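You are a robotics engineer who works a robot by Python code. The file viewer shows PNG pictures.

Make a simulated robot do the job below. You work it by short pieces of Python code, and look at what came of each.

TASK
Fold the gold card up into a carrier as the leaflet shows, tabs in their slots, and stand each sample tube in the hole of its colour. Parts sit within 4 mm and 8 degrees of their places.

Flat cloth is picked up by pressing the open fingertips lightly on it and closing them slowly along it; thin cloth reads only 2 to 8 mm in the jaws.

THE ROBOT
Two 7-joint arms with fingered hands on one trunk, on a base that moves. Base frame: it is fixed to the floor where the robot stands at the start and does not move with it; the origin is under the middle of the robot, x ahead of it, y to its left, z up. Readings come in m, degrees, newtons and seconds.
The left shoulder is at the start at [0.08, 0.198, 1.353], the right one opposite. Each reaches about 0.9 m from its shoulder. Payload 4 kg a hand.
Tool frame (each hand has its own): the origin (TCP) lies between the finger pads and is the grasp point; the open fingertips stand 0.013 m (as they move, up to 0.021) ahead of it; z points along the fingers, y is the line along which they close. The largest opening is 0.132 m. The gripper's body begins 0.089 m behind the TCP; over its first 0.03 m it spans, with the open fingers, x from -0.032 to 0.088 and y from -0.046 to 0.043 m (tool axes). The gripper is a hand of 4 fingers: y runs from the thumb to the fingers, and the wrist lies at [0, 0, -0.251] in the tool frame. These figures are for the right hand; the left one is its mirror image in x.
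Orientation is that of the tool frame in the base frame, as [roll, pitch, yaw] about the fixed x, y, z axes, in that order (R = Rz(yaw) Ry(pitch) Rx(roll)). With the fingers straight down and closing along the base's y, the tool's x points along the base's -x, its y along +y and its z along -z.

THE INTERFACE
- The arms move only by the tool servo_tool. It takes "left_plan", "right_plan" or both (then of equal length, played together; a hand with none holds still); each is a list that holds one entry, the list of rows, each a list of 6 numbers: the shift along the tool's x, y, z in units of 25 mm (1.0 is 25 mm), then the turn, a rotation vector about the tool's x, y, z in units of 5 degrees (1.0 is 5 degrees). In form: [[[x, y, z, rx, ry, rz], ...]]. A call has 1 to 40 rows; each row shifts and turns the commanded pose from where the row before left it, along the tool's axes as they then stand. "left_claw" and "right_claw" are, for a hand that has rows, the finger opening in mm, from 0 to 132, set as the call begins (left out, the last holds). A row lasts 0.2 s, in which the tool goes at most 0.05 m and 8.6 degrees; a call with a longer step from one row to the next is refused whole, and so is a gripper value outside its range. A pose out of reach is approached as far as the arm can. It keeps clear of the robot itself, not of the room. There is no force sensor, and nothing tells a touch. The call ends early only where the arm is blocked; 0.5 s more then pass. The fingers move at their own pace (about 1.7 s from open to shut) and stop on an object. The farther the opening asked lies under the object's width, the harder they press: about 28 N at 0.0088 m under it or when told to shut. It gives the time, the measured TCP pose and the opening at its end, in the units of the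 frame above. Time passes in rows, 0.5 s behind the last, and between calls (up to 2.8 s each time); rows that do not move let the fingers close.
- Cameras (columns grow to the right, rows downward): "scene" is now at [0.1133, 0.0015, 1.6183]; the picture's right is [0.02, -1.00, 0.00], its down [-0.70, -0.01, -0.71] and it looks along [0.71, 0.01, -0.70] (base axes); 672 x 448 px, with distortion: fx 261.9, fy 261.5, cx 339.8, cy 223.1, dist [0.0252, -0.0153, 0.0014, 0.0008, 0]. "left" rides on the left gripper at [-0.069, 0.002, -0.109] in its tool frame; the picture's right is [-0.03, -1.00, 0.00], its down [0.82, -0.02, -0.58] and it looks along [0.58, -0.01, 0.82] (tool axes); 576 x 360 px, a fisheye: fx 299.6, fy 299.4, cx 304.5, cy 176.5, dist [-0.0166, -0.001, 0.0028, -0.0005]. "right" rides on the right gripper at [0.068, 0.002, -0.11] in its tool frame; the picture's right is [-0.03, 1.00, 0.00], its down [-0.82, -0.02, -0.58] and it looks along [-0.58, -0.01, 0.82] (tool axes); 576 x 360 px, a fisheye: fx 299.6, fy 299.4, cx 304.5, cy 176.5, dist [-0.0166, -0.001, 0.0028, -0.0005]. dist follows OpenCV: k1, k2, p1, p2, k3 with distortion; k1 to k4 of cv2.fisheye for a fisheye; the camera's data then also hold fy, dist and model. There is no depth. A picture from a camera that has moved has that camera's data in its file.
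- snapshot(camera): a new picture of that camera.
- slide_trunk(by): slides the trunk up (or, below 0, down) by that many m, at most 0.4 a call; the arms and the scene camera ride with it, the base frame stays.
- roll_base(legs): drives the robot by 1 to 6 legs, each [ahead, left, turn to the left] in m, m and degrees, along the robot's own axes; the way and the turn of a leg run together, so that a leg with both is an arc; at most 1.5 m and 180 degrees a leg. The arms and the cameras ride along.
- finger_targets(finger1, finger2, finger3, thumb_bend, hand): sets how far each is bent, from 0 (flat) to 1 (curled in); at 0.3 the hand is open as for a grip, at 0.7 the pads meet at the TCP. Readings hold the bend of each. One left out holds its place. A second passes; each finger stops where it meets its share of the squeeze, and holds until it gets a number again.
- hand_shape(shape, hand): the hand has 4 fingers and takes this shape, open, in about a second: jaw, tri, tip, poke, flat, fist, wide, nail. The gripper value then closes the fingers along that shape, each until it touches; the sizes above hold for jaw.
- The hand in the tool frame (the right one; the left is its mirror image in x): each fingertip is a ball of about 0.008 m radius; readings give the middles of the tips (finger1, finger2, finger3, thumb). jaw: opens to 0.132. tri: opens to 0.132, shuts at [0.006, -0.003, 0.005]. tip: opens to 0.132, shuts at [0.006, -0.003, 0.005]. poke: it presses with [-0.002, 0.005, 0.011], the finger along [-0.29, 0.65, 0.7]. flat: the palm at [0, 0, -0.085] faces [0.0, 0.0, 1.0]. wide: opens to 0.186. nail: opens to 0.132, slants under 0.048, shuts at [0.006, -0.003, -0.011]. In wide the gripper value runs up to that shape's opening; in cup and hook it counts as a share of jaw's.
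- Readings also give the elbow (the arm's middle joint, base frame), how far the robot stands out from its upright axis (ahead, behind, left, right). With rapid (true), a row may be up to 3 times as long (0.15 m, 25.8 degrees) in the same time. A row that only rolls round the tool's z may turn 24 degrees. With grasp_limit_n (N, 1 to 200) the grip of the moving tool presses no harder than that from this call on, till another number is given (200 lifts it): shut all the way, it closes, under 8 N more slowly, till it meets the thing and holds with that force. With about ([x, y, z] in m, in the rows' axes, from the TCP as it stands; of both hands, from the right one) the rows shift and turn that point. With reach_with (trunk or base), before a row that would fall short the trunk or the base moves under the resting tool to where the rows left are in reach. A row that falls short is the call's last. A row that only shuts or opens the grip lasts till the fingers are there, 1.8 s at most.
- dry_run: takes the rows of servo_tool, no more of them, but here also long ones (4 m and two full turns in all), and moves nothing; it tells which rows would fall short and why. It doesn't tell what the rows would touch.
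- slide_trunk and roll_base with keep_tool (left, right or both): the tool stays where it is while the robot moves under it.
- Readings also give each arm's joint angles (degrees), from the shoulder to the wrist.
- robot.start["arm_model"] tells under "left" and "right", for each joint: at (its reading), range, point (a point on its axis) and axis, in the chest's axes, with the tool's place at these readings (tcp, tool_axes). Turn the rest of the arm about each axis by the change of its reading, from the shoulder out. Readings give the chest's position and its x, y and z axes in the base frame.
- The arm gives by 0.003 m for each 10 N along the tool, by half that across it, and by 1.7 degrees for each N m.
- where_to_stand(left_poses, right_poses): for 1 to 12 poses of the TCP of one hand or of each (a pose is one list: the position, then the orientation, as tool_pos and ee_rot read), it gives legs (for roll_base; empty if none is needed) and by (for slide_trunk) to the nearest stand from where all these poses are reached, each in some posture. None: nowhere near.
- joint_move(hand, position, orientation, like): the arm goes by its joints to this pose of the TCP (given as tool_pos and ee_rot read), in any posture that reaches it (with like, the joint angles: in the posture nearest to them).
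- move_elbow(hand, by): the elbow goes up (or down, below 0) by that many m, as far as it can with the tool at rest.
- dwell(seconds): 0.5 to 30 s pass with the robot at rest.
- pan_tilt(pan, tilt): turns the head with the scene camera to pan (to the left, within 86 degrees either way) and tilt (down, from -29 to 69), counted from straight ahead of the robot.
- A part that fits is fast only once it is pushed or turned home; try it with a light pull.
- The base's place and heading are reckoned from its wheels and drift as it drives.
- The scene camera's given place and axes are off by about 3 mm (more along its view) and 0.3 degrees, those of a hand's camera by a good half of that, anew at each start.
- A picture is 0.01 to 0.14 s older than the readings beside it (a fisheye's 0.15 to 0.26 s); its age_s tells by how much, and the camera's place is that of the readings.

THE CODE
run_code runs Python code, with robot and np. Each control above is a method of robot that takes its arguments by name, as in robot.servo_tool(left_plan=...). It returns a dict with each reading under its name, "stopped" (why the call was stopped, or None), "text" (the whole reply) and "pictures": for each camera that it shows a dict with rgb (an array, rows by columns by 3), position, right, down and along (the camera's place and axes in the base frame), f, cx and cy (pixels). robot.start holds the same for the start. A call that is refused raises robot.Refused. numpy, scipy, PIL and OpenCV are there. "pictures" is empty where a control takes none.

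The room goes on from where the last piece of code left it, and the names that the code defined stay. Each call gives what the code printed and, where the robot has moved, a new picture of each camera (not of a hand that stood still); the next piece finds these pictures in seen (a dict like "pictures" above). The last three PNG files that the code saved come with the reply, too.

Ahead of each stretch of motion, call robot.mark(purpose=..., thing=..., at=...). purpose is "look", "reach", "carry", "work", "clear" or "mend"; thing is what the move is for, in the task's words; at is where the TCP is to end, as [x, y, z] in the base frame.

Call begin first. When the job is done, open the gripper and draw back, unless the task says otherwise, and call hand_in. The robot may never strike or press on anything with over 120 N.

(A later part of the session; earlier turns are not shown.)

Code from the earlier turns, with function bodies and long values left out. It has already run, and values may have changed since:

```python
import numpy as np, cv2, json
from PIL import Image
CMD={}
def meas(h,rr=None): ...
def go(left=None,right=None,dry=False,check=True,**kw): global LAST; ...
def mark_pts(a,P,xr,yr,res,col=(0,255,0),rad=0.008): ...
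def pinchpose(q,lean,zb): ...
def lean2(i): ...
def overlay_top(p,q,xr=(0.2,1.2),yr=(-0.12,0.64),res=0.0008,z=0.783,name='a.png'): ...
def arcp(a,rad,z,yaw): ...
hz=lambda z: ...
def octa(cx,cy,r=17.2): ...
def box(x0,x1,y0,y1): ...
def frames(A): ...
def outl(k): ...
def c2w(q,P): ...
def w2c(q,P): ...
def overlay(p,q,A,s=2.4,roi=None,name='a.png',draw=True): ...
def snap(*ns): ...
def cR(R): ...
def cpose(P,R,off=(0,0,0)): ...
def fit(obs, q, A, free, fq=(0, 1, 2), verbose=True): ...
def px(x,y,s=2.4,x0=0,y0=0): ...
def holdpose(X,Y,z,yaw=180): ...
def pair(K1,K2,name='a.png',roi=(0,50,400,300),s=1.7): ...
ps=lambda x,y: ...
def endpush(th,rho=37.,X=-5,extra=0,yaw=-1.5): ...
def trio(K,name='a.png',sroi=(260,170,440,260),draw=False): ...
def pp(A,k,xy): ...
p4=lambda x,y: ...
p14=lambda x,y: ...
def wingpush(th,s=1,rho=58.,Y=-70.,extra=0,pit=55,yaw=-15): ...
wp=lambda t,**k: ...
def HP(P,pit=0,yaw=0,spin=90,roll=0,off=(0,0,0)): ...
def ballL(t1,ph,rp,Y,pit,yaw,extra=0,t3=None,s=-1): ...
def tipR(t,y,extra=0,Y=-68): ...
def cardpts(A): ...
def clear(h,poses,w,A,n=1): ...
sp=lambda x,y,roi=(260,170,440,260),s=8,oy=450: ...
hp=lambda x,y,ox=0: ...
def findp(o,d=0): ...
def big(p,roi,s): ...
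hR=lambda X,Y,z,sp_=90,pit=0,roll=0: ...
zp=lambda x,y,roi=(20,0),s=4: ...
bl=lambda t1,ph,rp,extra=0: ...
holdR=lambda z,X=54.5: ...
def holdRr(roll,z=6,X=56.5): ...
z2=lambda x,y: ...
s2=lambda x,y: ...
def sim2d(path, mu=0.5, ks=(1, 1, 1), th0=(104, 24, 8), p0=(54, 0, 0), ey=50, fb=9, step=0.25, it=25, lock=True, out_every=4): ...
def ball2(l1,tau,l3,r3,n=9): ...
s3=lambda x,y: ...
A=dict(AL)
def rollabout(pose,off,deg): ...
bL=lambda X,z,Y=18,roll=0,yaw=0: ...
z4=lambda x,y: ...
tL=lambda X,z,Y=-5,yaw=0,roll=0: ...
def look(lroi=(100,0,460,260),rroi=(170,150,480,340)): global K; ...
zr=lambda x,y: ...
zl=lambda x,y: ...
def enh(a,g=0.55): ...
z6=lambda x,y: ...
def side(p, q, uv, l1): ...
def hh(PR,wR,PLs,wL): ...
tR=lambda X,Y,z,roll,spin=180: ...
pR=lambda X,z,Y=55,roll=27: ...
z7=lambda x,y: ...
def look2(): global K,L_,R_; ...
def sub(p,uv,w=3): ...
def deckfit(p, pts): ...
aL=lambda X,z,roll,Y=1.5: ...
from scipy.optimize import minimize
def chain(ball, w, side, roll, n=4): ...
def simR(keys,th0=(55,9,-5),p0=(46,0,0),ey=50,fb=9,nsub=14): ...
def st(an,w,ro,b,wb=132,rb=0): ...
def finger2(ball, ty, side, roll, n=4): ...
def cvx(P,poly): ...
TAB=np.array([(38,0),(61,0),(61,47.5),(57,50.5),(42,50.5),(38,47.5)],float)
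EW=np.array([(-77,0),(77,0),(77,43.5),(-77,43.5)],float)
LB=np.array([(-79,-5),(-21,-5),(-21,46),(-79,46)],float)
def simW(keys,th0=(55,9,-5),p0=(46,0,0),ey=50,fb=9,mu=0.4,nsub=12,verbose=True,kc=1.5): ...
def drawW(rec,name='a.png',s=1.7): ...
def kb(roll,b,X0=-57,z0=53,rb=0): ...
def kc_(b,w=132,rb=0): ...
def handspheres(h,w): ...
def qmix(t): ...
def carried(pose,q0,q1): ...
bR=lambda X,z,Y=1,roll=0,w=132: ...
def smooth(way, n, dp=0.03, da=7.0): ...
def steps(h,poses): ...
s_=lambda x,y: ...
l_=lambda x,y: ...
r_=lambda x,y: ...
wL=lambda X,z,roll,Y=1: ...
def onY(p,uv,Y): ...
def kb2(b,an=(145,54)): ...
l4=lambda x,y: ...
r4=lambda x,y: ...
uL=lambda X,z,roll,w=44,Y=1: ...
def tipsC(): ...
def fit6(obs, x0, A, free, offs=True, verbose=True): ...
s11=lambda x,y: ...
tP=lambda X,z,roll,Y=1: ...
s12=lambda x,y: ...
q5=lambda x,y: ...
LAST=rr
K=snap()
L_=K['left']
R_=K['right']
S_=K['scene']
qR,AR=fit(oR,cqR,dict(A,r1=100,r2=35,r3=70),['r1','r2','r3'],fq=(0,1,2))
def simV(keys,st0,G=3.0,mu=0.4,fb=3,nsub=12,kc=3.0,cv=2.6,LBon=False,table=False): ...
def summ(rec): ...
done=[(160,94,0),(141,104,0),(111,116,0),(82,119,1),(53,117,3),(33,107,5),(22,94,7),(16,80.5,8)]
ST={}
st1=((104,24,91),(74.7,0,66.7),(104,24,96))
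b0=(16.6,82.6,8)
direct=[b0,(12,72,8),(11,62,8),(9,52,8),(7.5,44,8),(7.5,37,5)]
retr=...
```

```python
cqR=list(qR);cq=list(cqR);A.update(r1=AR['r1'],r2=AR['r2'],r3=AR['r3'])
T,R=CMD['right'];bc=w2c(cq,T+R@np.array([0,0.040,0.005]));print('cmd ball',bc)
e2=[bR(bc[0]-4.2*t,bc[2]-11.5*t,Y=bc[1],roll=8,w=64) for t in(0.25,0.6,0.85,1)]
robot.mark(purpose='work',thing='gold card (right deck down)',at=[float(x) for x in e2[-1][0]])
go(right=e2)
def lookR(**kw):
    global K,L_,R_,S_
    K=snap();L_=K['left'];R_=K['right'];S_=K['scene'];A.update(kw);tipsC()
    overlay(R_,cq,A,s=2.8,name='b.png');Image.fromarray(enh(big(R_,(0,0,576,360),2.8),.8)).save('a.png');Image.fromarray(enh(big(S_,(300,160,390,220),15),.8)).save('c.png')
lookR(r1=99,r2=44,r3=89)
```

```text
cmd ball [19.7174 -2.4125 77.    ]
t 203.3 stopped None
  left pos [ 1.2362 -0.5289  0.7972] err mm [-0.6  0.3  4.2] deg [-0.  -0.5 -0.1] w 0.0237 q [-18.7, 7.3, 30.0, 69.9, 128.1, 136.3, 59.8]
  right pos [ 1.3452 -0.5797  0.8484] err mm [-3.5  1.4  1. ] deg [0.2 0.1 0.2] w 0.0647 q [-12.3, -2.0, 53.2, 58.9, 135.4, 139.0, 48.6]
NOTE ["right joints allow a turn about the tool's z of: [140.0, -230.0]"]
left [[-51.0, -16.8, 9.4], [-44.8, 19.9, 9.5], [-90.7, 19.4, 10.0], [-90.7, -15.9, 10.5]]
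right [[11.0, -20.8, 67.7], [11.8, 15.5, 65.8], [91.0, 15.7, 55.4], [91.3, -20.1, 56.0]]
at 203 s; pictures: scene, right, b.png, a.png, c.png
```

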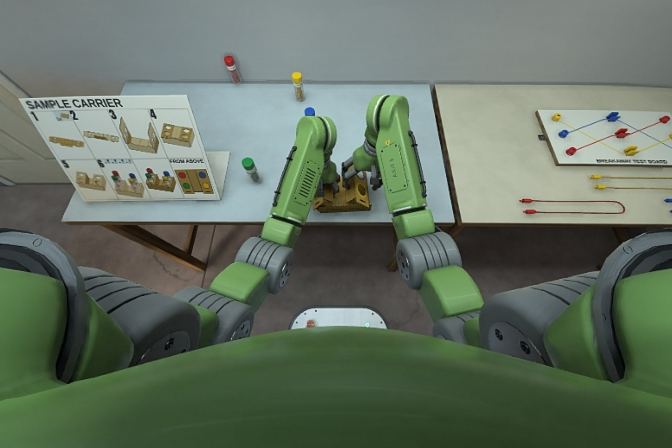

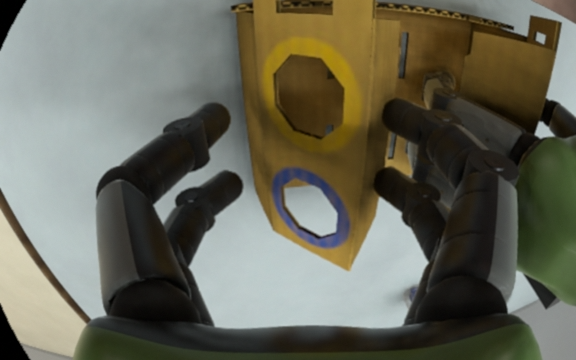

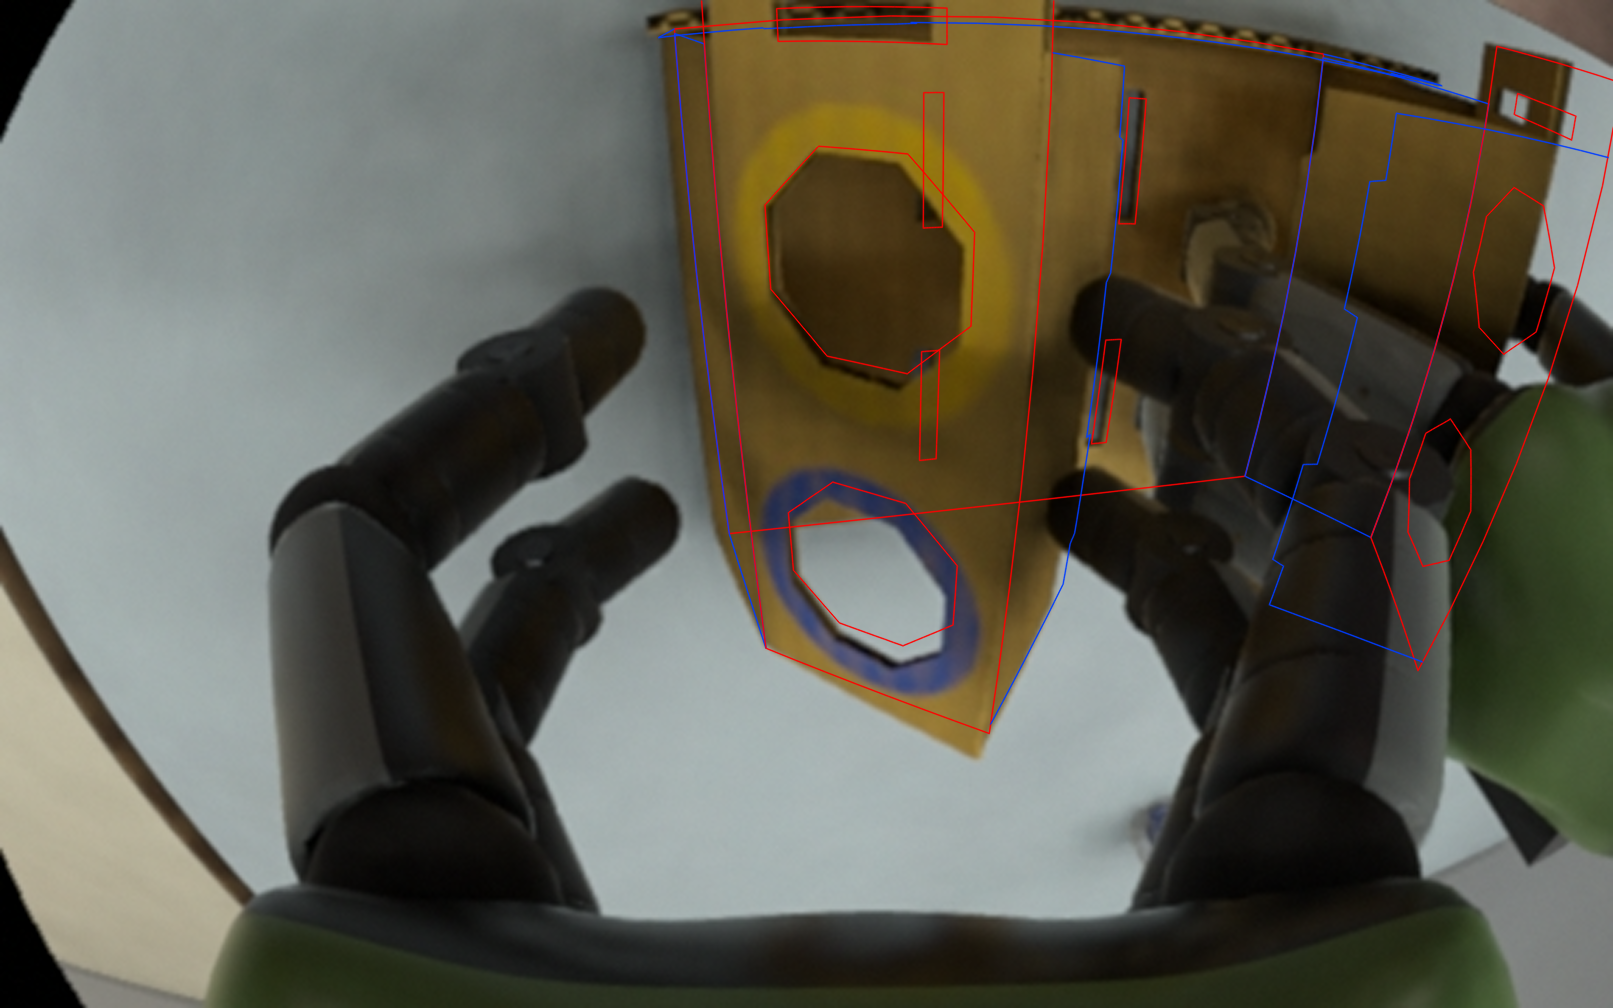

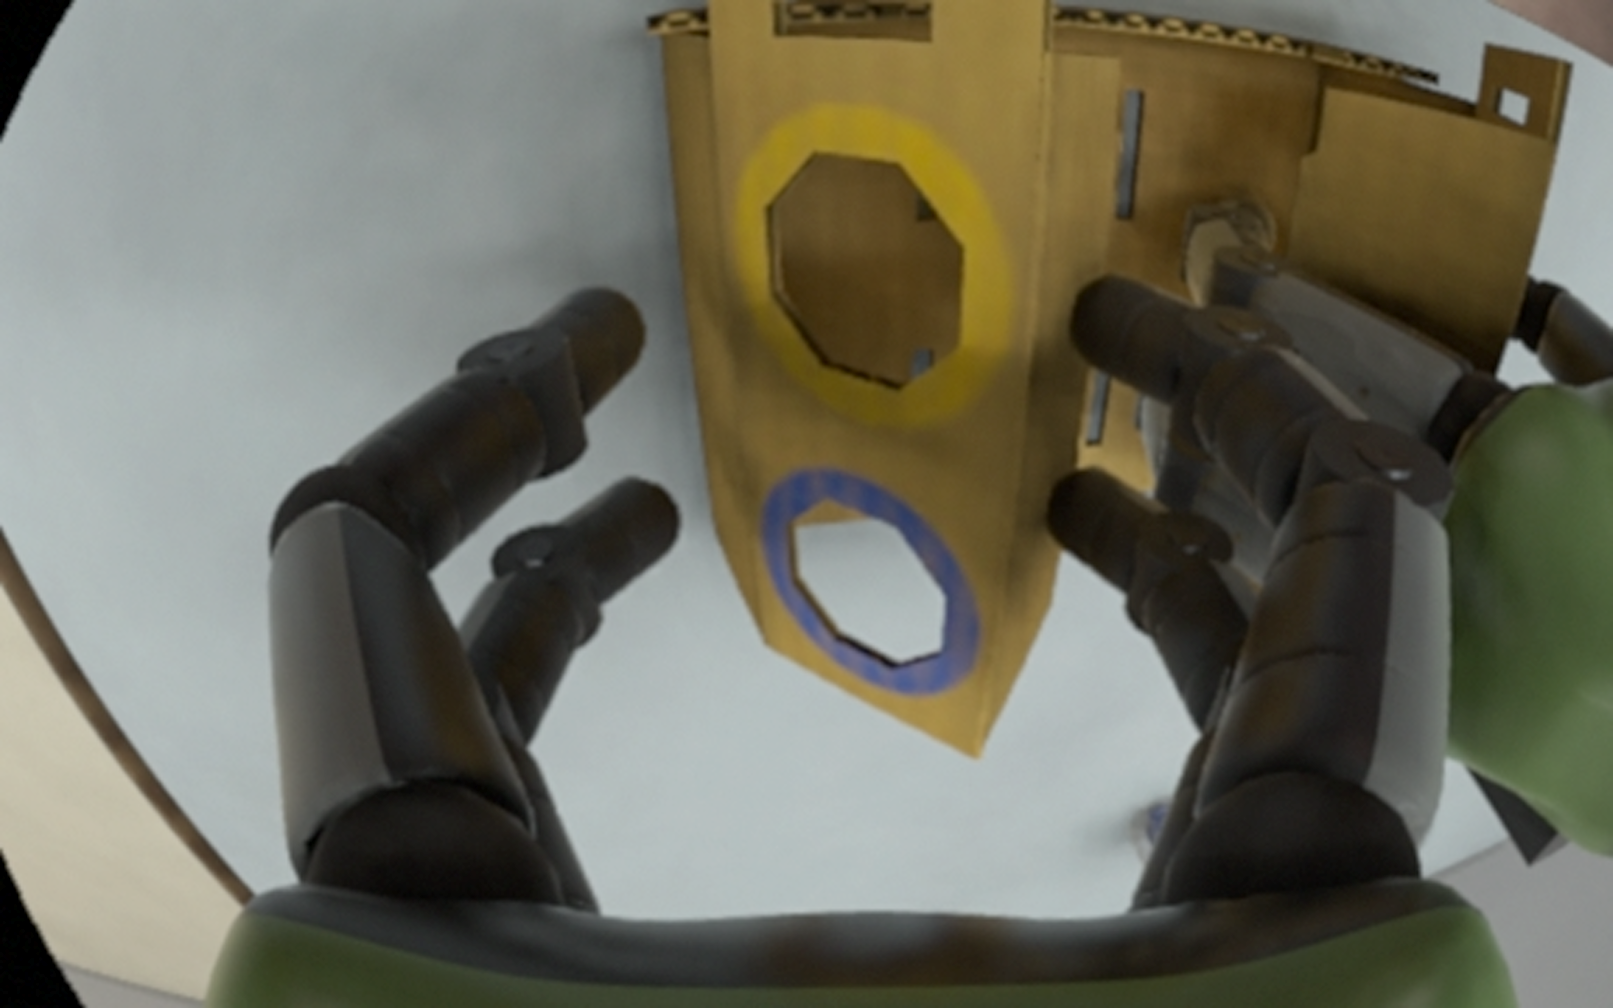

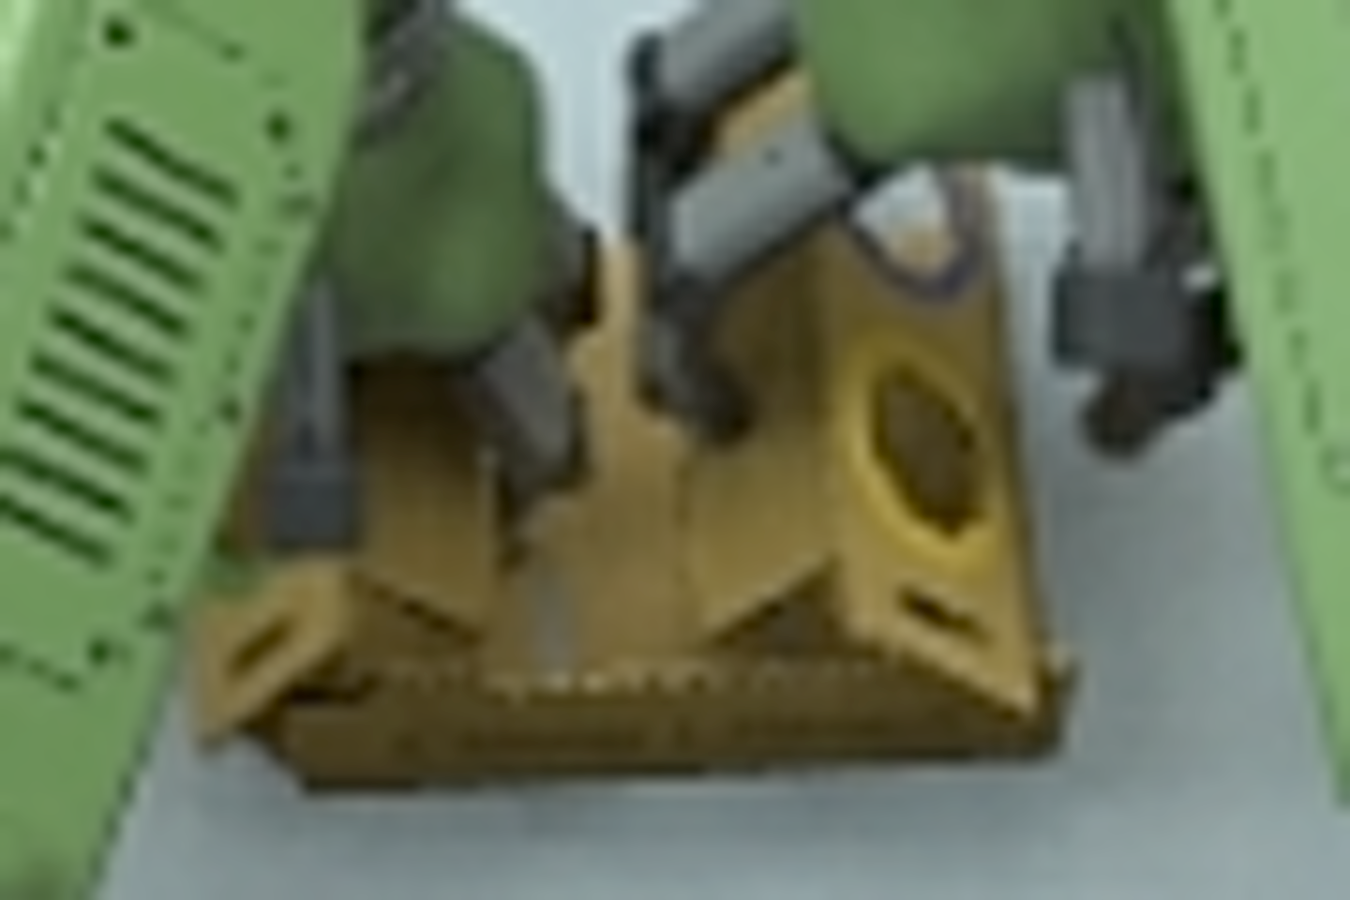

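```python
def hole(cam,k,pts,Y0=-28.0,zz=-1.2):
    V={'fl':(-7.1,-17.2),'fr':(7.1,-17.2),'rf':(17.2,-7.1),'rb':(17.2,7.1),'br':(7.1,17.2),'bl':(-7.1,17.2),'lb':(-17.2,7.1),'lf':(-17.2,-7.1)}
    return [(cam,k,(26.7+V[n][0],Y0+V[n][1],zz),l_(*xy)) for n,xy in pts.items()]
oR=hole(R_,'r2',dict(fl=(815,152),fr=(899,162),rf=(965,247),rb=(960,347),br=(901,391),lf=(766,210),lb=(768,298)))+[(R_,'r2',(54.7,63.5,-1.2),l_(979,759)),(R_,'r2',(-0.5,63.5,-1.2),l_(763,642)),(R_,'r3',(43.5,-58,-1.2),l_(1120,57)),(R_,'r3',(43.5,57,-1.2),l_(1051,602)),(R_,'r1',(0,63.5,-1.2),l_(714,528)),(R_,'e',(43,77,0),l_(646,25)),(R_,'e',(43,-77,0),l_(1437,77)),(R_,'r2',(13.5,-62.3,-1.2),l_(773,36)),(R_,'r2',(39.5,-62.3,-1.2),l_(931,43)),
(R_,'base',(-24,-46.5,1.2),l_(1135,90)),(R_,'base',(-24,-15.5,1.2),l_(1125,219)),(R_,'base',(-24,46.5,1.2),l_(1094,445)),(R_,'base',(24,15.5,1.2),l_(924,350)),(R_,'base',(24,-15.5,1.2),l_(927,220))]
qR,AR=fit(oR,cqR,A,['r1','r2','r3'],fq=(0,1,2));qR2,AR2=fit(oR,cqR,A,['r1','r2','r3'],fq=(0,1,2,3))
for q_,A_ in((qR,AR),(qR2,AR2)):
    print([pp(A_,k,xy)[0,[0,2]].round(1) for k,xy in(('r1',(44.3,0)),('r2',(53.7,0)),('r3',(46.5,0)))])
    T,R=meas('right');print(w2c(q_,T+np.array(LAST['right_fingertips'])@R.T).round(1).tolist())
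```

```text
[0.8796 0.0944 3.4163 0.7825] {'e': 89.0, 'r1': 103.5, 'r2': 31.0, 'r3': 99.5, 'l1': 55.0, 'l2': 57.0, 'l3': 105.0} res [[-0.4, -0.2], [-0.9, 0.2], [-1.6, 0.0], [-1.1, -1.0], [-1.6, -0.9], [-0.2, -0.5], [1.1, -1.8], [0.1, -0.0], [1.3, 0.5], [-0.6, 1.9], [1.4, -1.8], [1.0, 1.2], [0.6, 2.1], [0.1, 1.3], [1.2, -0.2], [1.0, -1.1], [-0.4, 1.6], [-0.7, 0.7], [0.1, -0.9], [0.1, -0.3], [-0.2, 1.6]]
[0.8798 0.0942 3.399  0.7834] {'e': 89.0, 'r1': 103.6, 'r2': 31.3, 'r3': 99.5, 'l1': 55.0, 'l2': 57.0, 'l3': 105.0} res [[-0.5, -0.3], [-0.6, 0.1], [-1.1, 0.0], [-0.6, -0.8], [-1.4, -0.6], [-0.5, -0.5], [0.8, -1.6], [0.5, 0.6], [1.0, 1.2], [-0.5, 1.5], [1.3, -1.5], [0.7, 1.7], [-0.1, 1.7], [0.9, 1.3], [1.0, -0.6], [1.5, -1.6], [-0.1, 1.5], [-0.5, 0.8], [0.3, -0.5], [0.1, -0.0], [-0.2, 1.6]]
[array([66.6, 43.1]), array([29. , 81.4]), array([ 1.6, 43.7])]
[[9.4, -19.8, 67.7], [10.1, 16.5, 65.8], [89.3, 17.0, 55.4], [89.6, -18.8, 56.0]]
[array([66.6, 43.1]), array([28.7, 81.1]), array([ 1.7, 43.3])]
[[9.2, -19.6, 66.8], [9.9, 16.7, 64.9], [89.1, 17.2, 54.5], [89.4, -18.6, 55.1]]
at 203 s; pictures: none, as the robot has not moved
```

```python
cqR=list(qR);cq=list(cqR)
st2=((103.5,31,99.5),(74.7,1.7,70.2),(104,31,99.5))
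back=[(9.5,67.5),(16,82),(23,96),(35,109),(55,119),(82,122),(108,118),(121,107),(128,93)]
def arc2(th1,r2,s=2.5,r3=68):
    a=np.radians([th1,th1+r2,th1+r2+r3]);O=np.array([77,0])+44.3*np.array([np.cos(a[0]),np.sin(a[0])])+53.7*np.array([np.cos(a[1]),np.sin(a[1])])
    if s>=0: return O+s*np.array([np.cos(a[2]),np.sin(a[2])])+9.2*np.array([np.sin(a[2]),-np.cos(a[2])])
    al=a[2]-np.pi/2+s/9.2;return O+9.2*np.array([np.cos(al),np.sin(al)])
fw=[arc2(68,5,-3,62),arc2(78,7,-2,62),arc2(88,10,-1,62),arc2(92,16,1,63),arc2(92,28,2,68),arc2(92,42,2,68),arc2(92,56,2,66),arc2(91.5,68,1,64),arc2(91,80,0,62),arc2(90.5,90,0,62)]
print(np.round(fw,1).tolist())
s2,rec=simV([kc_(b,64,8) for b in back],st2,G=3,mu=0.5);summ(rec)
for G,mu,dx,dzz in((3,0.45,0,0),(2.3,0.35,0,0),(3.5,0.45,0,2),(3,0.45,0,-2),(3,0.45,-2,0),(3,0.45,2,0)):
    s3,rec=simV([kc_(np.array(b)+(dx,dzz),64,8) for b in [back[-1]]+fw],s2,G=G,mu=mu);print(G,mu,dx,dzz,[(tuple(r[2].round(0).astype(int).tolist()),[c[1:3] for c in r[3]]) for r in rec[2:]])
```

```text
[[117.5, 96.5], [97.4, 103.3], [75.1, 105.7], [59.3, 104.6], [45.3, 99.6], [32.9, 90.7], [23.1, 79.2], [18.5, 69.1], [15.8, 58.2], [14.8, 48.1]]
  b [16. 82.] th [102.  16.  99.] hinge [43. 91.] tip [ 6. 63.] [(0, 2, 26, 2.9)]
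  b [23. 96.] th [97. 12. 86.] hinge [55. 95.] tip [10. 83.] [(0, 2, 30, 1.5)]
  b [ 35. 109.] th [91.  8. 77.] hinge [68. 97.] tip [ 22. 101.] [(0, 2, 33, 0.6)]
  b [ 55. 119.] th [81.  6. 73.] hinge [87. 97.] tip [ 43. 114.] [(0, 2, 37, 0.3)]
  b [ 82. 122.] th [69.  3. 73.] hinge [109.  93.] tip [ 70. 119.] [(0, 2, 38, 0.3)]
  b [108. 118.] th [67.  2. 68.] hinge [113.  91.] tip [ 79. 122.] []
  b [121. 107.] th [67.  2. 68.] hinge [114.  91.] tip [ 80. 123.] []
  b [128.  93.] th [67.  2. 67.] hinge [114.  91.] tip [ 81. 123.] []
3 0.45 0 0 [((90, 6, 67), [(1, 53)]), ((98, 7, 66), [(1, 53)]), ((105, 12, 66), [(1, 53)]), ((104, 29, 66), [(1, 53)]), ((99, 52, 66), [(2, 0)]), ((94, 68, 66), [(2, 0)]), ((93, 80, 66), [(1, 53)]), ((89, 89, 66), [(2, 2)])]
2.3 0.35 0 0 [((90, 7, 67), [(1, 53)]), ((97, 9, 66), [(1, 53)]), ((103, 14, 66), [(2, 0)]), ((104, 29, 66), [(1, 53)]), ((98, 52, 66), [(2, 0)]), ((94, 68, 66), [(1, 53)]), ((93, 80, 66), [(1, 53)]), ((80, 79, 80), [(2, 22)])]
3.5 0.45 0 2 [((88, 5, 67), [(2, 3)]), ((95, 6, 67), [(2, 4)]), ((100, 12, 71), [(2, 2)]), ((99, 30, 69), [(1, 53)]), ((98, 49, 68), [(1, 53)]), ((95, 64, 67), [(2, 0)]), ((93, 77, 67), [(1, 53)]), ((86, 84, 71), [(2, 9)])]
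3 0.45 0 -2 [((92, 6, 67), [(1, 53)]), ((99, 8, 66), [(1, 53)]), ((106, 11, 66), [(2, 0)]), ((104, 31, 66), [(2, 0)]), ((98, 55, 66), [(2, 0)]), ((94, 70, 66), [(1, 53)]), ((93, 82, 66), [(1, 53)]), ((89, 91, 66), [(2, 2)])]
3 0.45 -2 0 [((91, 6, 67), [(1, 53)]), ((98, 8, 66), [(2, 0)]), ((104, 13, 66), [(2, 0)]), ((104, 30, 66), [(1, 53)]), ((99, 51, 66), [(2, 0)]), ((95, 65, 66), [(2, 0)]), ((93, 76, 66), [(2, 0)]), ((88, 81, 74), [(2, 11)])]
3 0.45 2 0 [((89, 6, 67), [(1, 53)]), ((97, 7, 66), [(1, 53)]), ((105, 10, 66), [(1, 53)]), ((104, 27, 66), [(2, 0)]), ((99, 51, 66), [(2, 0)]), ((94, 69, 66), [(2, 0)]), ((93, 81, 66), [(1, 53)]), ((89, 91, 66), [(1, 53)])]
at 203 s; pictures: none, as the robot has not moved
```

```python
def design(seq,s0):
    out=[];d0=sum(seq[0]);s=s0
    for (a,b,c) in seq:
        s=s0-9.2*np.radians(a+b+c-d0)
        out.append(arc2(a,b,s,c))
    return out
seq=[(67,2,67),(78,5,68),(86,8,69),(90,14,72),(91,26,78),(91,40,74),(91,54,69),(91,66,67),(91,78,67),(90.5,88,67)]
for s0 in(11,13):
    fw=design(seq,s0);print(s0,np.round(fw,1).tolist())
    for G,mu,dx,dzz in((3,0.45,0,0),(2.3,0.35,0,0),(3.5,0.45,0,2),(3,0.45,0,-2),(3,0.45,-2,0),(3,0.45,2,0)):
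        s3,rec=simV([kc_(np.array(b)+(dx,dzz),64,8) for b in [(124,106)]+fw],s2,G=G,mu=mu,nsub=10);print('  ',G,mu,dx,dzz,[tuple(r[2].round(0).astype(int).tolist()+[c[2] if c[1]==2 else 'v' for c in r[3]]) for r in rec[2:]])
```

```text
11 [[112.0, 105.2], [89.7, 108.8], [72.7, 108.5], [60.1, 105.9], [48.0, 100.6], [37.2, 93.2], [28.4, 83.5], [23.0, 73.6], [19.7, 62.9], [19.1, 54.1]]
   3 0.45 0 0 [(87, 6, 69, 6), (92, 11, 72, 4), (93, 22, 75, 2), (92, 37, 71, 0), (92, 53, 68, 0), (91, 65, 68, 0), (91, 78, 67, 'v'), (91, 88, 67, 'v')]
   2.3 0.35 0 0 [(86, 8, 69, 6), (91, 12, 71, 4), (92, 24, 73, 2), (92, 38, 71, 0), (91, 53, 68, 0), (91, 66, 68, 0), (91, 78, 67, 0), (90, 88, 67, 'v')]
   3.5 0.45 0 2 [(85, 5, 69, 11), (91, 7, 72, 9), (95, 13, 81, 6), (95, 26, 87, 4), (92, 46, 80, 2), (90, 61, 74, 2), (88, 75, 71, 1), (84, 85, 70, 3)]
   3 0.45 0 -2 [(89, 8, 68, 0), (93, 14, 68, 'v'), (104, 12, 68, 'v'), (105, 25, 67, 'v'), (101, 45, 67, 'v'), (95, 65, 67, 'v'), (93, 78, 67, 'v'), (90, 90, 67, 'v')]
   3 0.45 -2 0 [(88, 6, 69, 6), (93, 10, 71, 4), (95, 20, 75, 2), (95, 34, 73, 0), (94, 50, 68, 'v'), (94, 63, 68, 0), (93, 75, 67, 0), (93, 85, 67, 'v')]
   3 0.45 2 0 [(85, 7, 71, 6), (90, 12, 75, 4), (90, 25, 77, 2), (89, 40, 72, 0), (89, 56, 68, 0), (88, 68, 68, 'v'), (88, 80, 67, 'v'), (89, 89, 67, 0)]
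13 [[110.6, 106.6], [88.0, 109.8], [70.7, 109.1], [58.1, 106.0], [46.1, 100.1], [35.4, 92.3], [26.7, 82.5], [21.3, 72.6], [18.0, 61.9], [17.4, 53.1]]
   3 0.45 0 0 [(87, 6, 70, 8), (92, 10, 74, 6), (93, 22, 79, 3), (92, 37, 77, 1), (91, 53, 71, 0), (91, 65, 68, 'v'), (91, 78, 68, 0), (90, 88, 67, 'v')]
   2.3 0.35 0 0 [(86, 7, 69, 8), (91, 12, 72, 6), (92, 24, 76, 4), (92, 38, 75, 2), (91, 53, 71, 0), (91, 65, 68, 'v'), (87, 76, 68, 4), (80, 76, 82, 20)]
   3.5 0.45 0 2 [(85, 5, 69, 13), (91, 7, 73, 11), (96, 13, 83, 8), (96, 25, 90, 5), (93, 44, 85, 4), (91, 59, 78, 3), (89, 73, 73, 2), (85, 82, 72, 6)]
   3 0.45 0 -2 [(88, 8, 71, 3), (92, 16, 71, 1), (92, 30, 69, 'v'), (93, 43, 68, 0), (95, 55, 68, 0), (94, 67, 67, 'v'), (93, 79, 67, 'v'), (90, 90, 67, 0)]
   3 0.45 -2 0 [(88, 6, 70, 8), (93, 10, 73, 6), (95, 20, 79, 4), (95, 34, 79, 2), (94, 50, 72, 1), (93, 62, 69, 'v'), (93, 75, 68, 0), (89, 84, 68, 1)]
   3 0.45 2 0 [(86, 7, 71, 8), (90, 11, 76, 6), (91, 24, 81, 3), (90, 40, 77, 2), (89, 55, 71, 0), (88, 68, 69, 0), (88, 80, 68, 'v'), (89, 90, 68, 'v')]
at 203 s; pictures: none, as the robot has not moved
```

```python
cq=list(cqR);OX=2.0
bRo=lambda X,z,roll=8,w=64,Y=-1: bR(X+OX,z,Y=Y,roll=roll,w=w)
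wb=[CMD['right']]+[bRo(X,z) for X,z in((16,81),(23,95),(35,108),(55,117),(82,120),(108,117),(124,106))]
wf=[bRo(124,106)]+[bRo(X,z) for X,z in((121,102),(111,105.5),(89,109),(72,108.7),(60,106))]
e3=smooth(wb,11)+smooth(wf,8);steps('right',e3)
robot.mark(purpose='mend',thing='gold card (take the right wing by its corner)',at=[float(x) for x in e3[-1][0]])
go(right=e3)
lookR(r1=92,r2=11,r3=73)
```

```text
right mm [7, 14, 14, 14, 15, 14, 15, 15, 14, 14, 8, 5, 10, 10, 10, 10, 10, 10, 5] deg [0.1, 0.1, 0.0, 0.0, 0.0, 0.0, 0.0, 0.0, 0.0, 0.0, 0.0, 0.0, 0.0, 0.0, 0.0, 0.0, 0.0, 0.0, 0.0]
t 208.2 stopped None
  left pos [ 1.2363 -0.5288  0.7972] err mm [-0.5  0.4  4.2] deg [ 0.1 -0.6 -0.1] w 0.0236 q [-18.7, 7.2, 30.0, 69.9, 128.1, 136.3, 59.8]
  right pos [ 1.3918 -0.5987  0.8867] err mm [-1.2  1.2 -1.2] deg [0.1 0.1 0.2] w 0.0641 q [-6.0, -4.6, 62.6, 55.8, 127.9, 148.8, 35.2]
NOTE ["right joints allow a turn about the tool's z of: [150.0, -220.0]"]
left [[-52.6, -15.8, 9.4], [-46.4, 20.9, 9.5], [-92.3, 20.3, 10.0], [-92.3, -15.0, 10.5]]
right [[61.0, -18.6, 104.8], [60.3, 18.1, 104.8], [139.7, 17.9, 93.7], [139.9, -17.9, 94.4]]
at 208 s; pictures: scene, right, b.png, a.png, c.png
```

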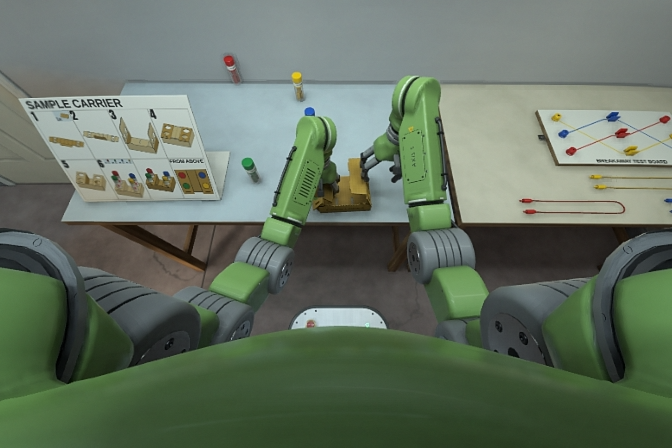

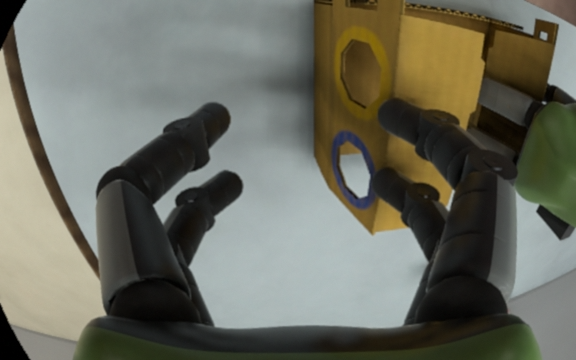

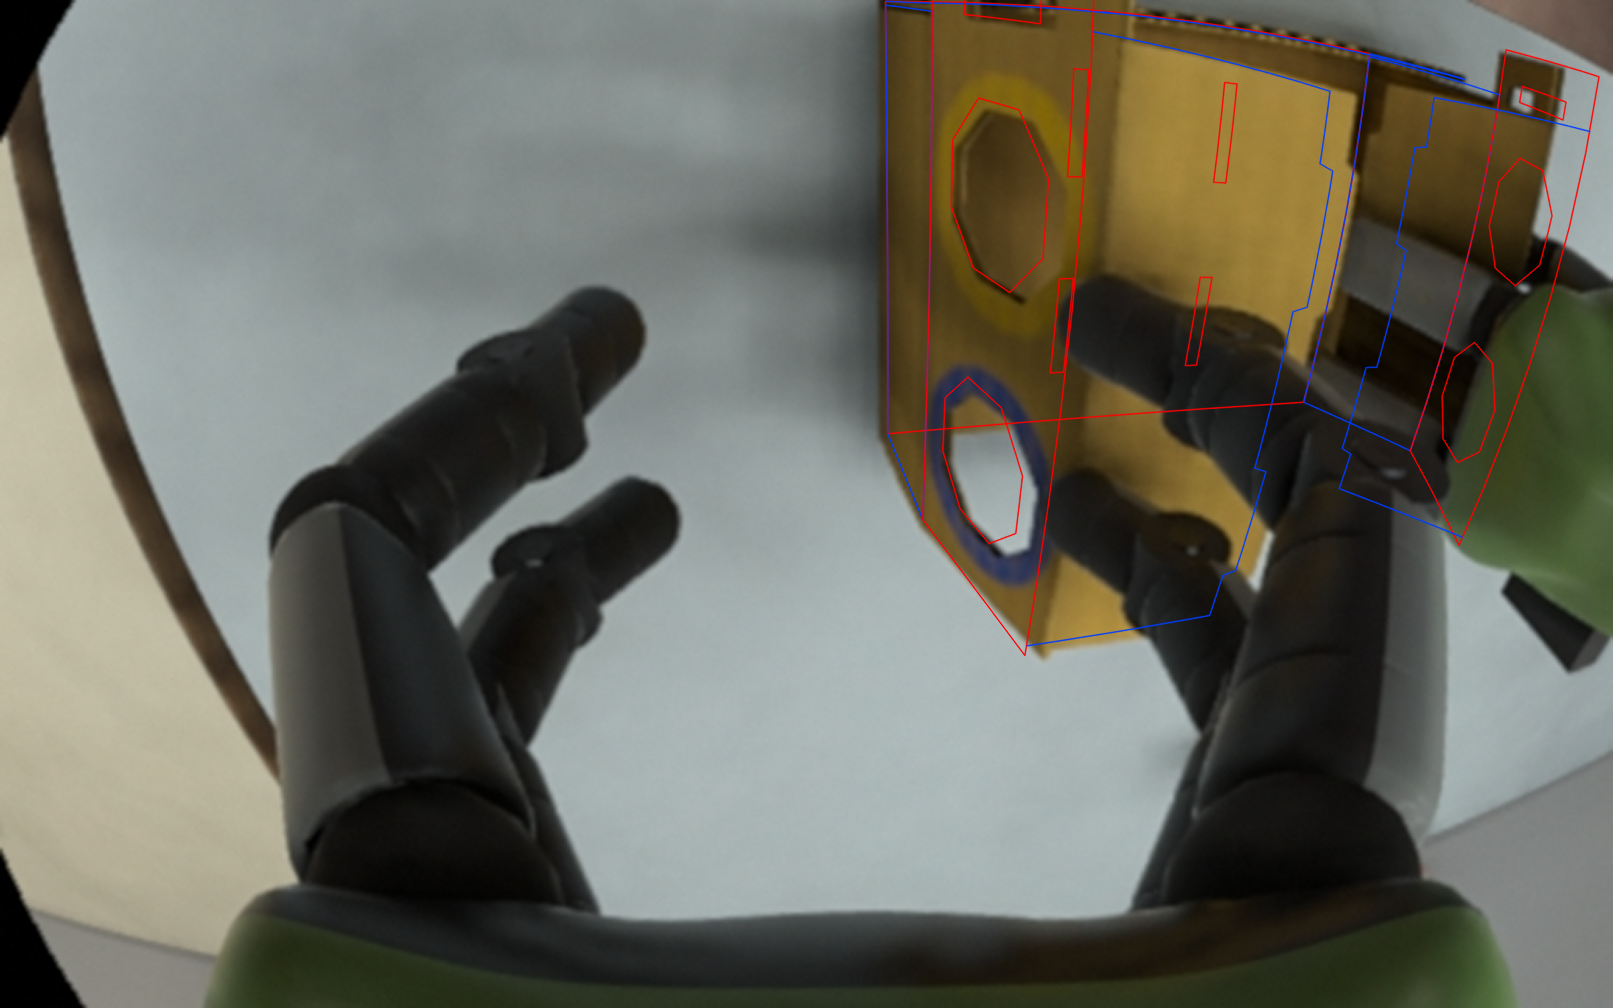

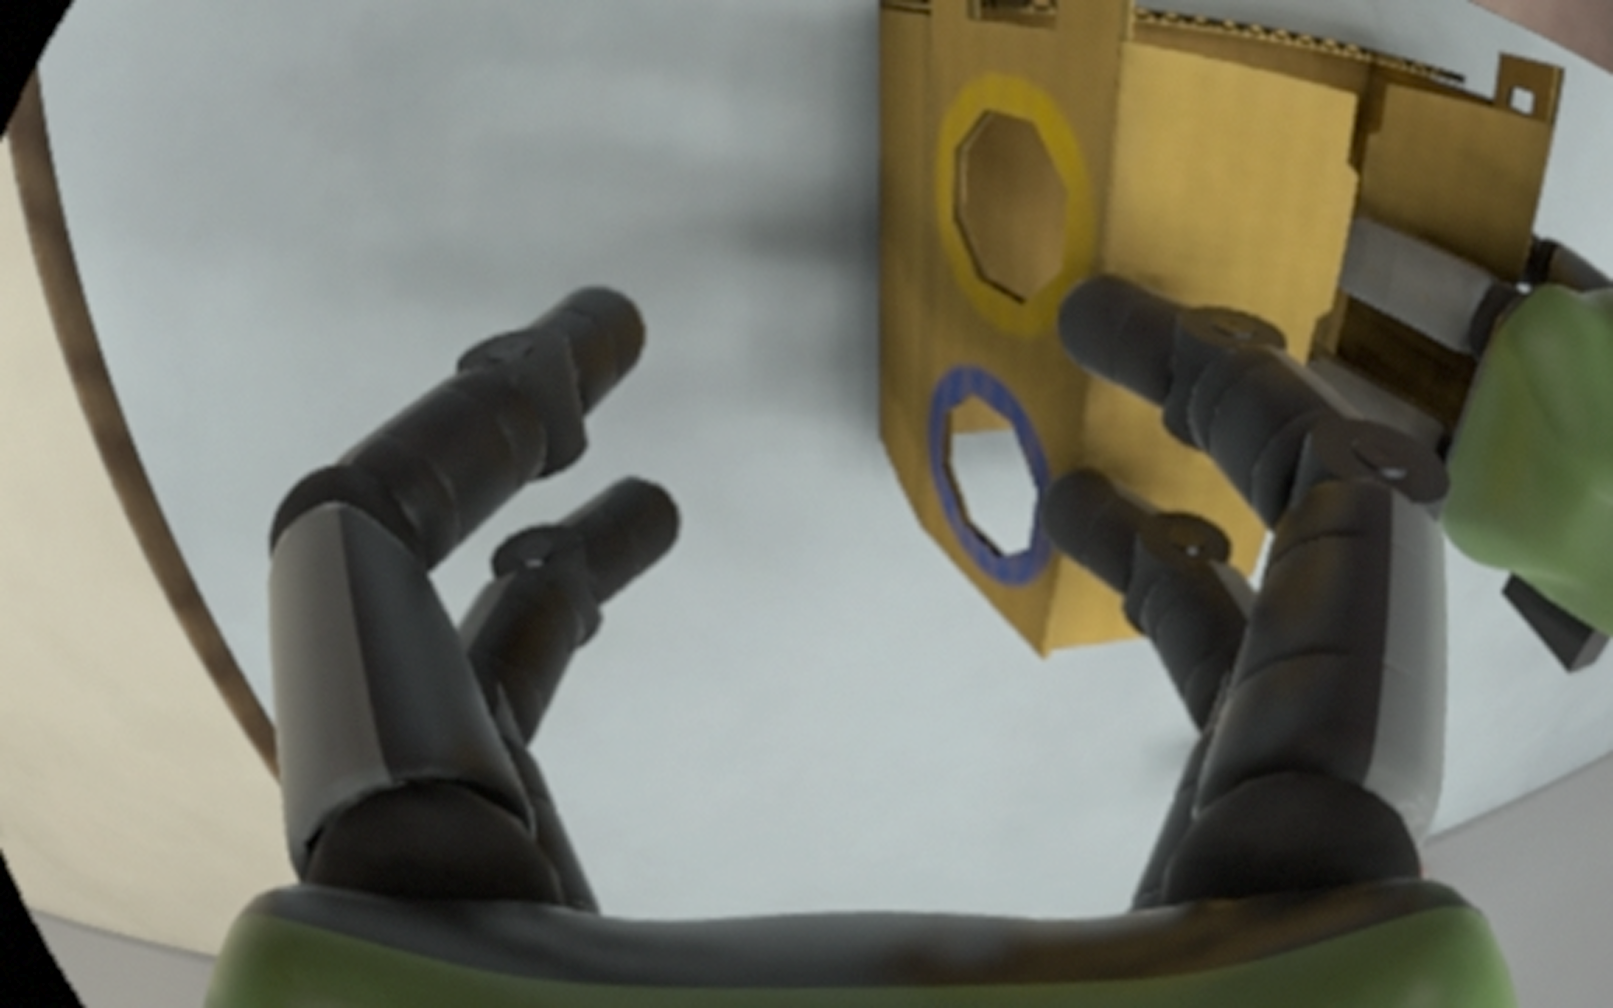

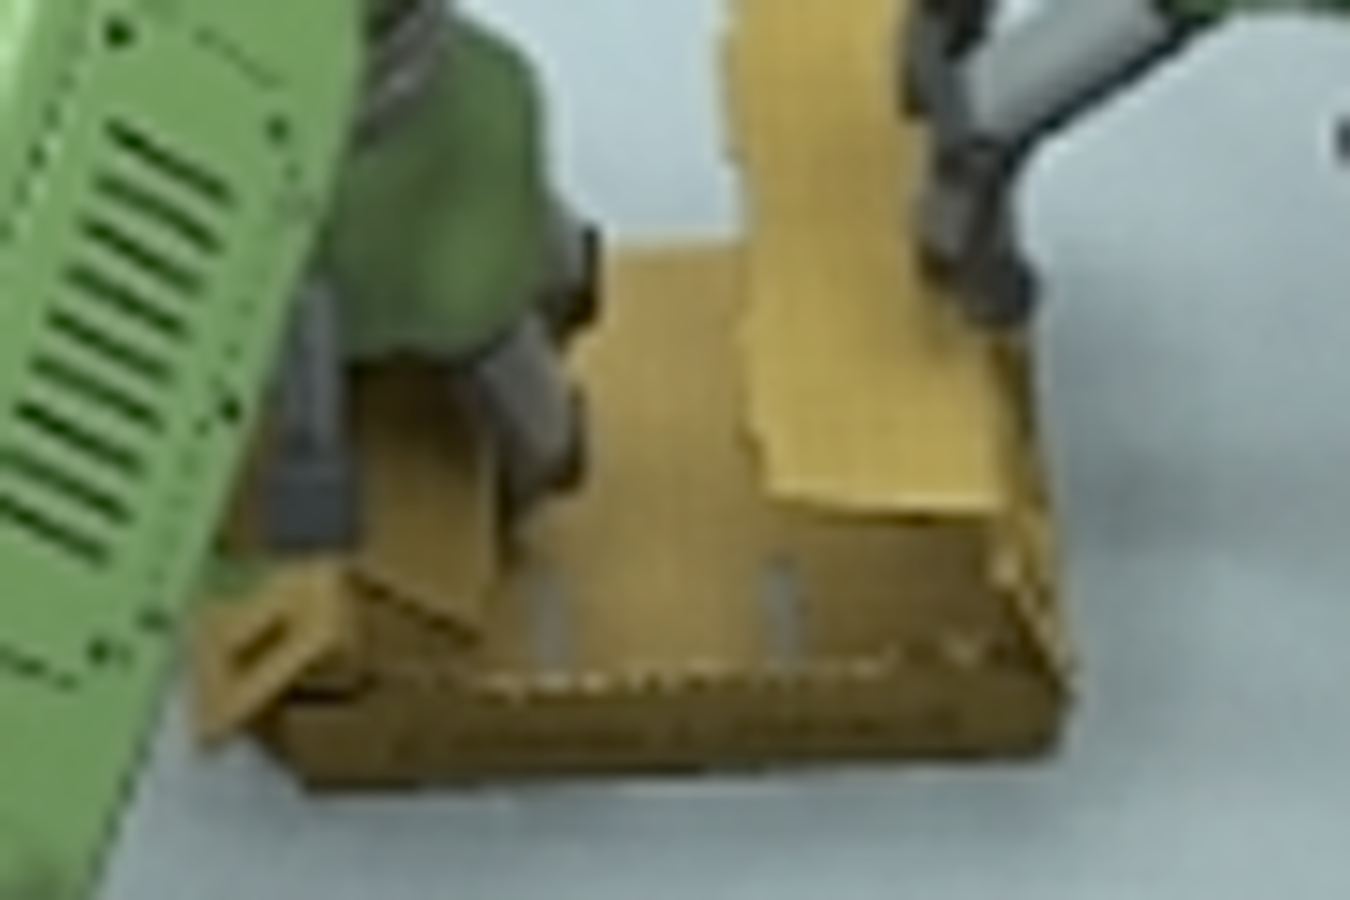

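```python
oR=hole(R_,'r2',dict(fl=(990,111),fr=(1032,121),rf=(1065,195),rb=(1062,268),br=(1025,304),lf=(955,152),lb=(955,222)))+[(R_,'r2',(54.7,63.5,-1.2),l_(1044,660)),(R_,'r2',(-0.5,63.5,-1.2),l_(921,523)),(R_,'r3',(43.5,-58,-1.2),l_(1356,97)),(R_,'r3',(43.5,-45,-1.2),l_(1347,163)),(R_,'r1',(0,63.5,-1.2),l_(882,440)),(R_,'e',(43,77,0),l_(880,3)),(R_,'e',(43,-77,0),l_(1464,78)),(R_,'r2',(13.5,-62.3,-1.2),l_(970,18)),(R_,'r2',(39.5,-62.3,-1.2),l_(1055,28))]
qR,AR=fit(oR,cqR,A,['r1','r2','r3'],fq=(0,1));fit(oR,cqR,A,['r1','r2','r3'],fq=())
def state(q_,A_):
    O=[pp(A_,k,xy)[0,[0,2]] for k,xy in(('r1',(44.3,0)),('r2',(53.7,0)),('r3',(46.5,0)))];T,R=meas('right');B=w2c(q_,T+np.array(LAST['right_fingertips'])@R.T)
    b=B[:2,[0,2]].mean(0);d=(O[2]-O[1])/46.5;print('pts',np.round(O,1).tolist(),'ball',b.round(1),B[2:,[0,2]].mean(0).round(1),'s',((b-O[1])@d).round(1),'n',((b-O[1])@[d[1],-d[0]]).round(1),'alpha',np.degrees(np.arctan2(*(b-O[1])[::-1])).round(0))
state(qR,AR)
```

```text
[0.8814 0.0954 3.4163 0.7825] {'e': 89.0, 'r1': 96.1, 'r2': 11.7, 'r3': 66.7, 'l1': 55.0, 'l2': 57.0, 'l3': 105.0} res [[-1.2, -0.6], [0.3, 0.3], [0.4, -1.6], [-0.7, 0.2], [-1.0, -0.9], [0.5, -0.7], [-0.0, -1.9], [0.2, -2.1], [0.3, -0.8], [-0.2, 1.2], [-0.7, 3.1], [-1.7, -1.2], [11.9, 1.1], [-1.6, 0.9], [-0.1, 0.4], [0.9, 0.7]]
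[0.8796 0.0944 3.4163 0.7825] {'e': 89.0, 'r1': 93.8, 'r2': 13.7, 'r3': 67.0, 'l1': 55.0, 'l2': 57.0, 'l3': 105.0} res [[-1.2, -2.1], [0.2, -1.2], [0.3, -3.1], [-0.9, -1.2], [-1.1, -2.1], [0.6, -2.0], [0.1, -3.2], [0.0, -2.7], [0.5, -1.6], [0.1, -0.3], [-0.5, 1.7], [0.5, -2.2], [15.2, -0.2], [0.0, 0.3], [0.0, -1.0], [0.8, -0.9]]
pts [[72.3, 44.0], [55.8, 95.2], [9.5, 99.5]] ball [ 58.7 104.8] [137.9  94. ] s -2.0 n 9.9 alpha 73.0
at 208 s; pictures: none, as the robot has not moved
```

```python
st3=((95,12.5,67),(74.7,1.7,70.2),(104,31,99.5))
a=np.radians([95,107.5]);cn=np.array([77,0])+44.3*np.array([np.cos(a[0]),np.sin(a[0])])+53.7*np.array([np.cos(a[1]),np.sin(a[1])]);print(cn)
P={'plain':[(48,100,8),(37,93,8),(28,83.5,8),(23,73.6,8),(19.7,63,8),(19,54,8)],
   'roll':[(50,101.5,3),(40,95,0),(30,86,0),(24,74,0),(20.5,63,0),(19.5,54,0)],
   'out':[(51,101.5,5),(42,96,3),(33,87,2),(26,75,2),(21.5,63.5,2),(20,54,2)]}
for nm,pp_ in P.items():
  print(nm)
  for G,mu,al in((3,0.45,73),(2.3,0.35,73),(3,0.6,73),(3,0.35,65),(2.5,0.45,83)):
    b=cn+9.0*np.array([np.cos(np.radians(al)),np.sin(np.radians(al))])
    s3,rec=simV([kc_(b,64,8)]+[kc_(x[:2],64,x[2]) for x in pp_],st3,G=G,mu=mu,nsub=10);print('  ',G,mu,al,[tuple(r[2].round(0).astype(int).tolist()+[(c[2] if c[1]==2 else 'd%d'%c[2],c[3]) for c in r[3]]) for r in rec])
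```

```text
[56.9911 95.346 ]
plain
   3 0.45 73 [(103, 12, 63, ('d53', 2.2)), (105, 23, 63, (0, 3.4)), (102, 42, 63, ('d53', 6.3)), (96, 62, 62, ('d53', 5.1)), (93, 76, 62, (0, 2.6)), (93, 86, 62, (0, 2.8))]
   2.3 0.35 73 [(103, 13, 63, (0, 1.7)), (105, 23, 63, ('d53', 2.7)), (101, 42, 63, (0, 4.8)), (95, 62, 62, (0, 3.9)), (93, 76, 62, (0, 2.4)), (93, 86, 62, ('d53', 2.6))]
   3 0.6 73 [(102, 14, 63, (0, 5.0)), (105, 23, 63, (0, 3.2)), (102, 42, 63, (0, 6.3)), (96, 62, 62, (0, 4.8)), (93, 76, 62, (0, 2.5)), (93, 86, 62, (0, 2.8))]
   3 0.35 65 [(104, 10, 63, ('d53', 1.2)), (105, 23, 63, ('d53', 3.5)), (102, 42, 63, ('d53', 6.3)), (96, 62, 62, ('d53', 4.8)), (93, 76, 62, (0, 2.7)), (93, 86, 62, (0, 2.7))]
   2.5 0.45 83 [(97, 21, 63, ('d53', 8.5)), (105, 23, 63, (0, 2.8)), (102, 42, 63, (0, 5.2)), (96, 62, 62, (0, 4.1)), (93, 76, 62, ('d53', 2.4)), (93, 86, 62, ('d53', 2.7))]
roll
   3 0.45 73 [(102, 11, 63, ('d53', 1.4)), (105, 19, 63, (0, 2.8)), (103, 37, 63, ('d53', 5.5)), (101, 53, 62, ('d53', 19.9)), (93, 76, 62, ('d53', 2.7)), (93, 86, 62, (0, 2.6))]
   2.3 0.35 73 [(101, 12, 63, (0, 1.3)), (105, 19, 63, (0, 2.2)), (102, 38, 63, ('d53', 3.5)), (96, 61, 62, ('d53', 4.1)), (93, 76, 62, (0, 2.4)), (93, 86, 62, ('d53', 2.5))]
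   3 0.6 73 [(102, 11, 63, (0, 1.8)), (105, 19, 63, ('d53', 2.7)), (103, 37, 63, (0, 5.4)), (96, 61, 62, ('d53', 5.4)), (93, 76, 62, ('d53', 2.6)), (93, 86, 62, ('d53', 2.5))]
   3 0.35 65 [(103, 10, 63, ('d53', 1.2)), (105, 19, 63, (0, 2.9)), (102, 37, 63, (0, 4.5)), (96, 61, 62, ('d53', 5.2)), (93, 76, 62, (0, 2.7)), (93, 86, 62, (0, 2.6))]
   2.5 0.45 83 [(98, 16, 63, ('d53', 6.8)), (105, 19, 63, (0, 2.3)), (102, 38, 63, (0, 3.7)), (96, 61, 62, (0, 4.5)), (93, 76, 62, ('d53', 2.5)), (93, 86, 62, (0, 2.5))]
out
   3 0.45 73 [(101, 11, 63, ('d53', 2.6)), (105, 16, 63, ('d53', 2.6)), (103, 33, 63, ('d53', 5.9)), (97, 58, 62, ('d53', 6.4)), (93, 76, 62, ('d53', 2.7)), (93, 86, 62, ('d53', 2.6))]
   2.3 0.35 73 [(100, 13, 63, ('d53', 1.8)), (105, 16, 63, ('d53', 1.9)), (103, 34, 63, ('d53', 4.5)), (97, 58, 62, (0, 4.8)), (93, 76, 62, ('d53', 2.5)), (93, 86, 62, ('d53', 2.6))]
   3 0.6 73 [(101, 12, 63, (0, 4.1)), (105, 16, 63, ('d53', 2.5)), (103, 33, 63, (0, 6.0)), (101, 51, 62, ('d52', 17.4)), (93, 76, 62, ('d53', 2.7)), (93, 86, 62, ('d53', 2.6))]
   3 0.35 65 [(102, 10, 63, ('d53', 1.2)), (105, 16, 63, ('d53', 2.6)), (103, 33, 63, ('d53', 5.9)), (97, 58, 62, ('d53', 6.1)), (93, 76, 62, (0, 2.8)), (93, 86, 62, ('d53', 2.7))]
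   2.5 0.45 83 [(97, 18, 63, ('d53', 7.8)), (105, 16, 63, ('d53', 2.1)), (103, 34, 63, ('d53', 4.9)), (97, 58, 62, ('d53', 5.4)), (93, 76, 62, (0, 2.5)), (93, 86, 62, ('d53', 2.6))]
at 208 s; pictures: none, as the robot has not moved
```

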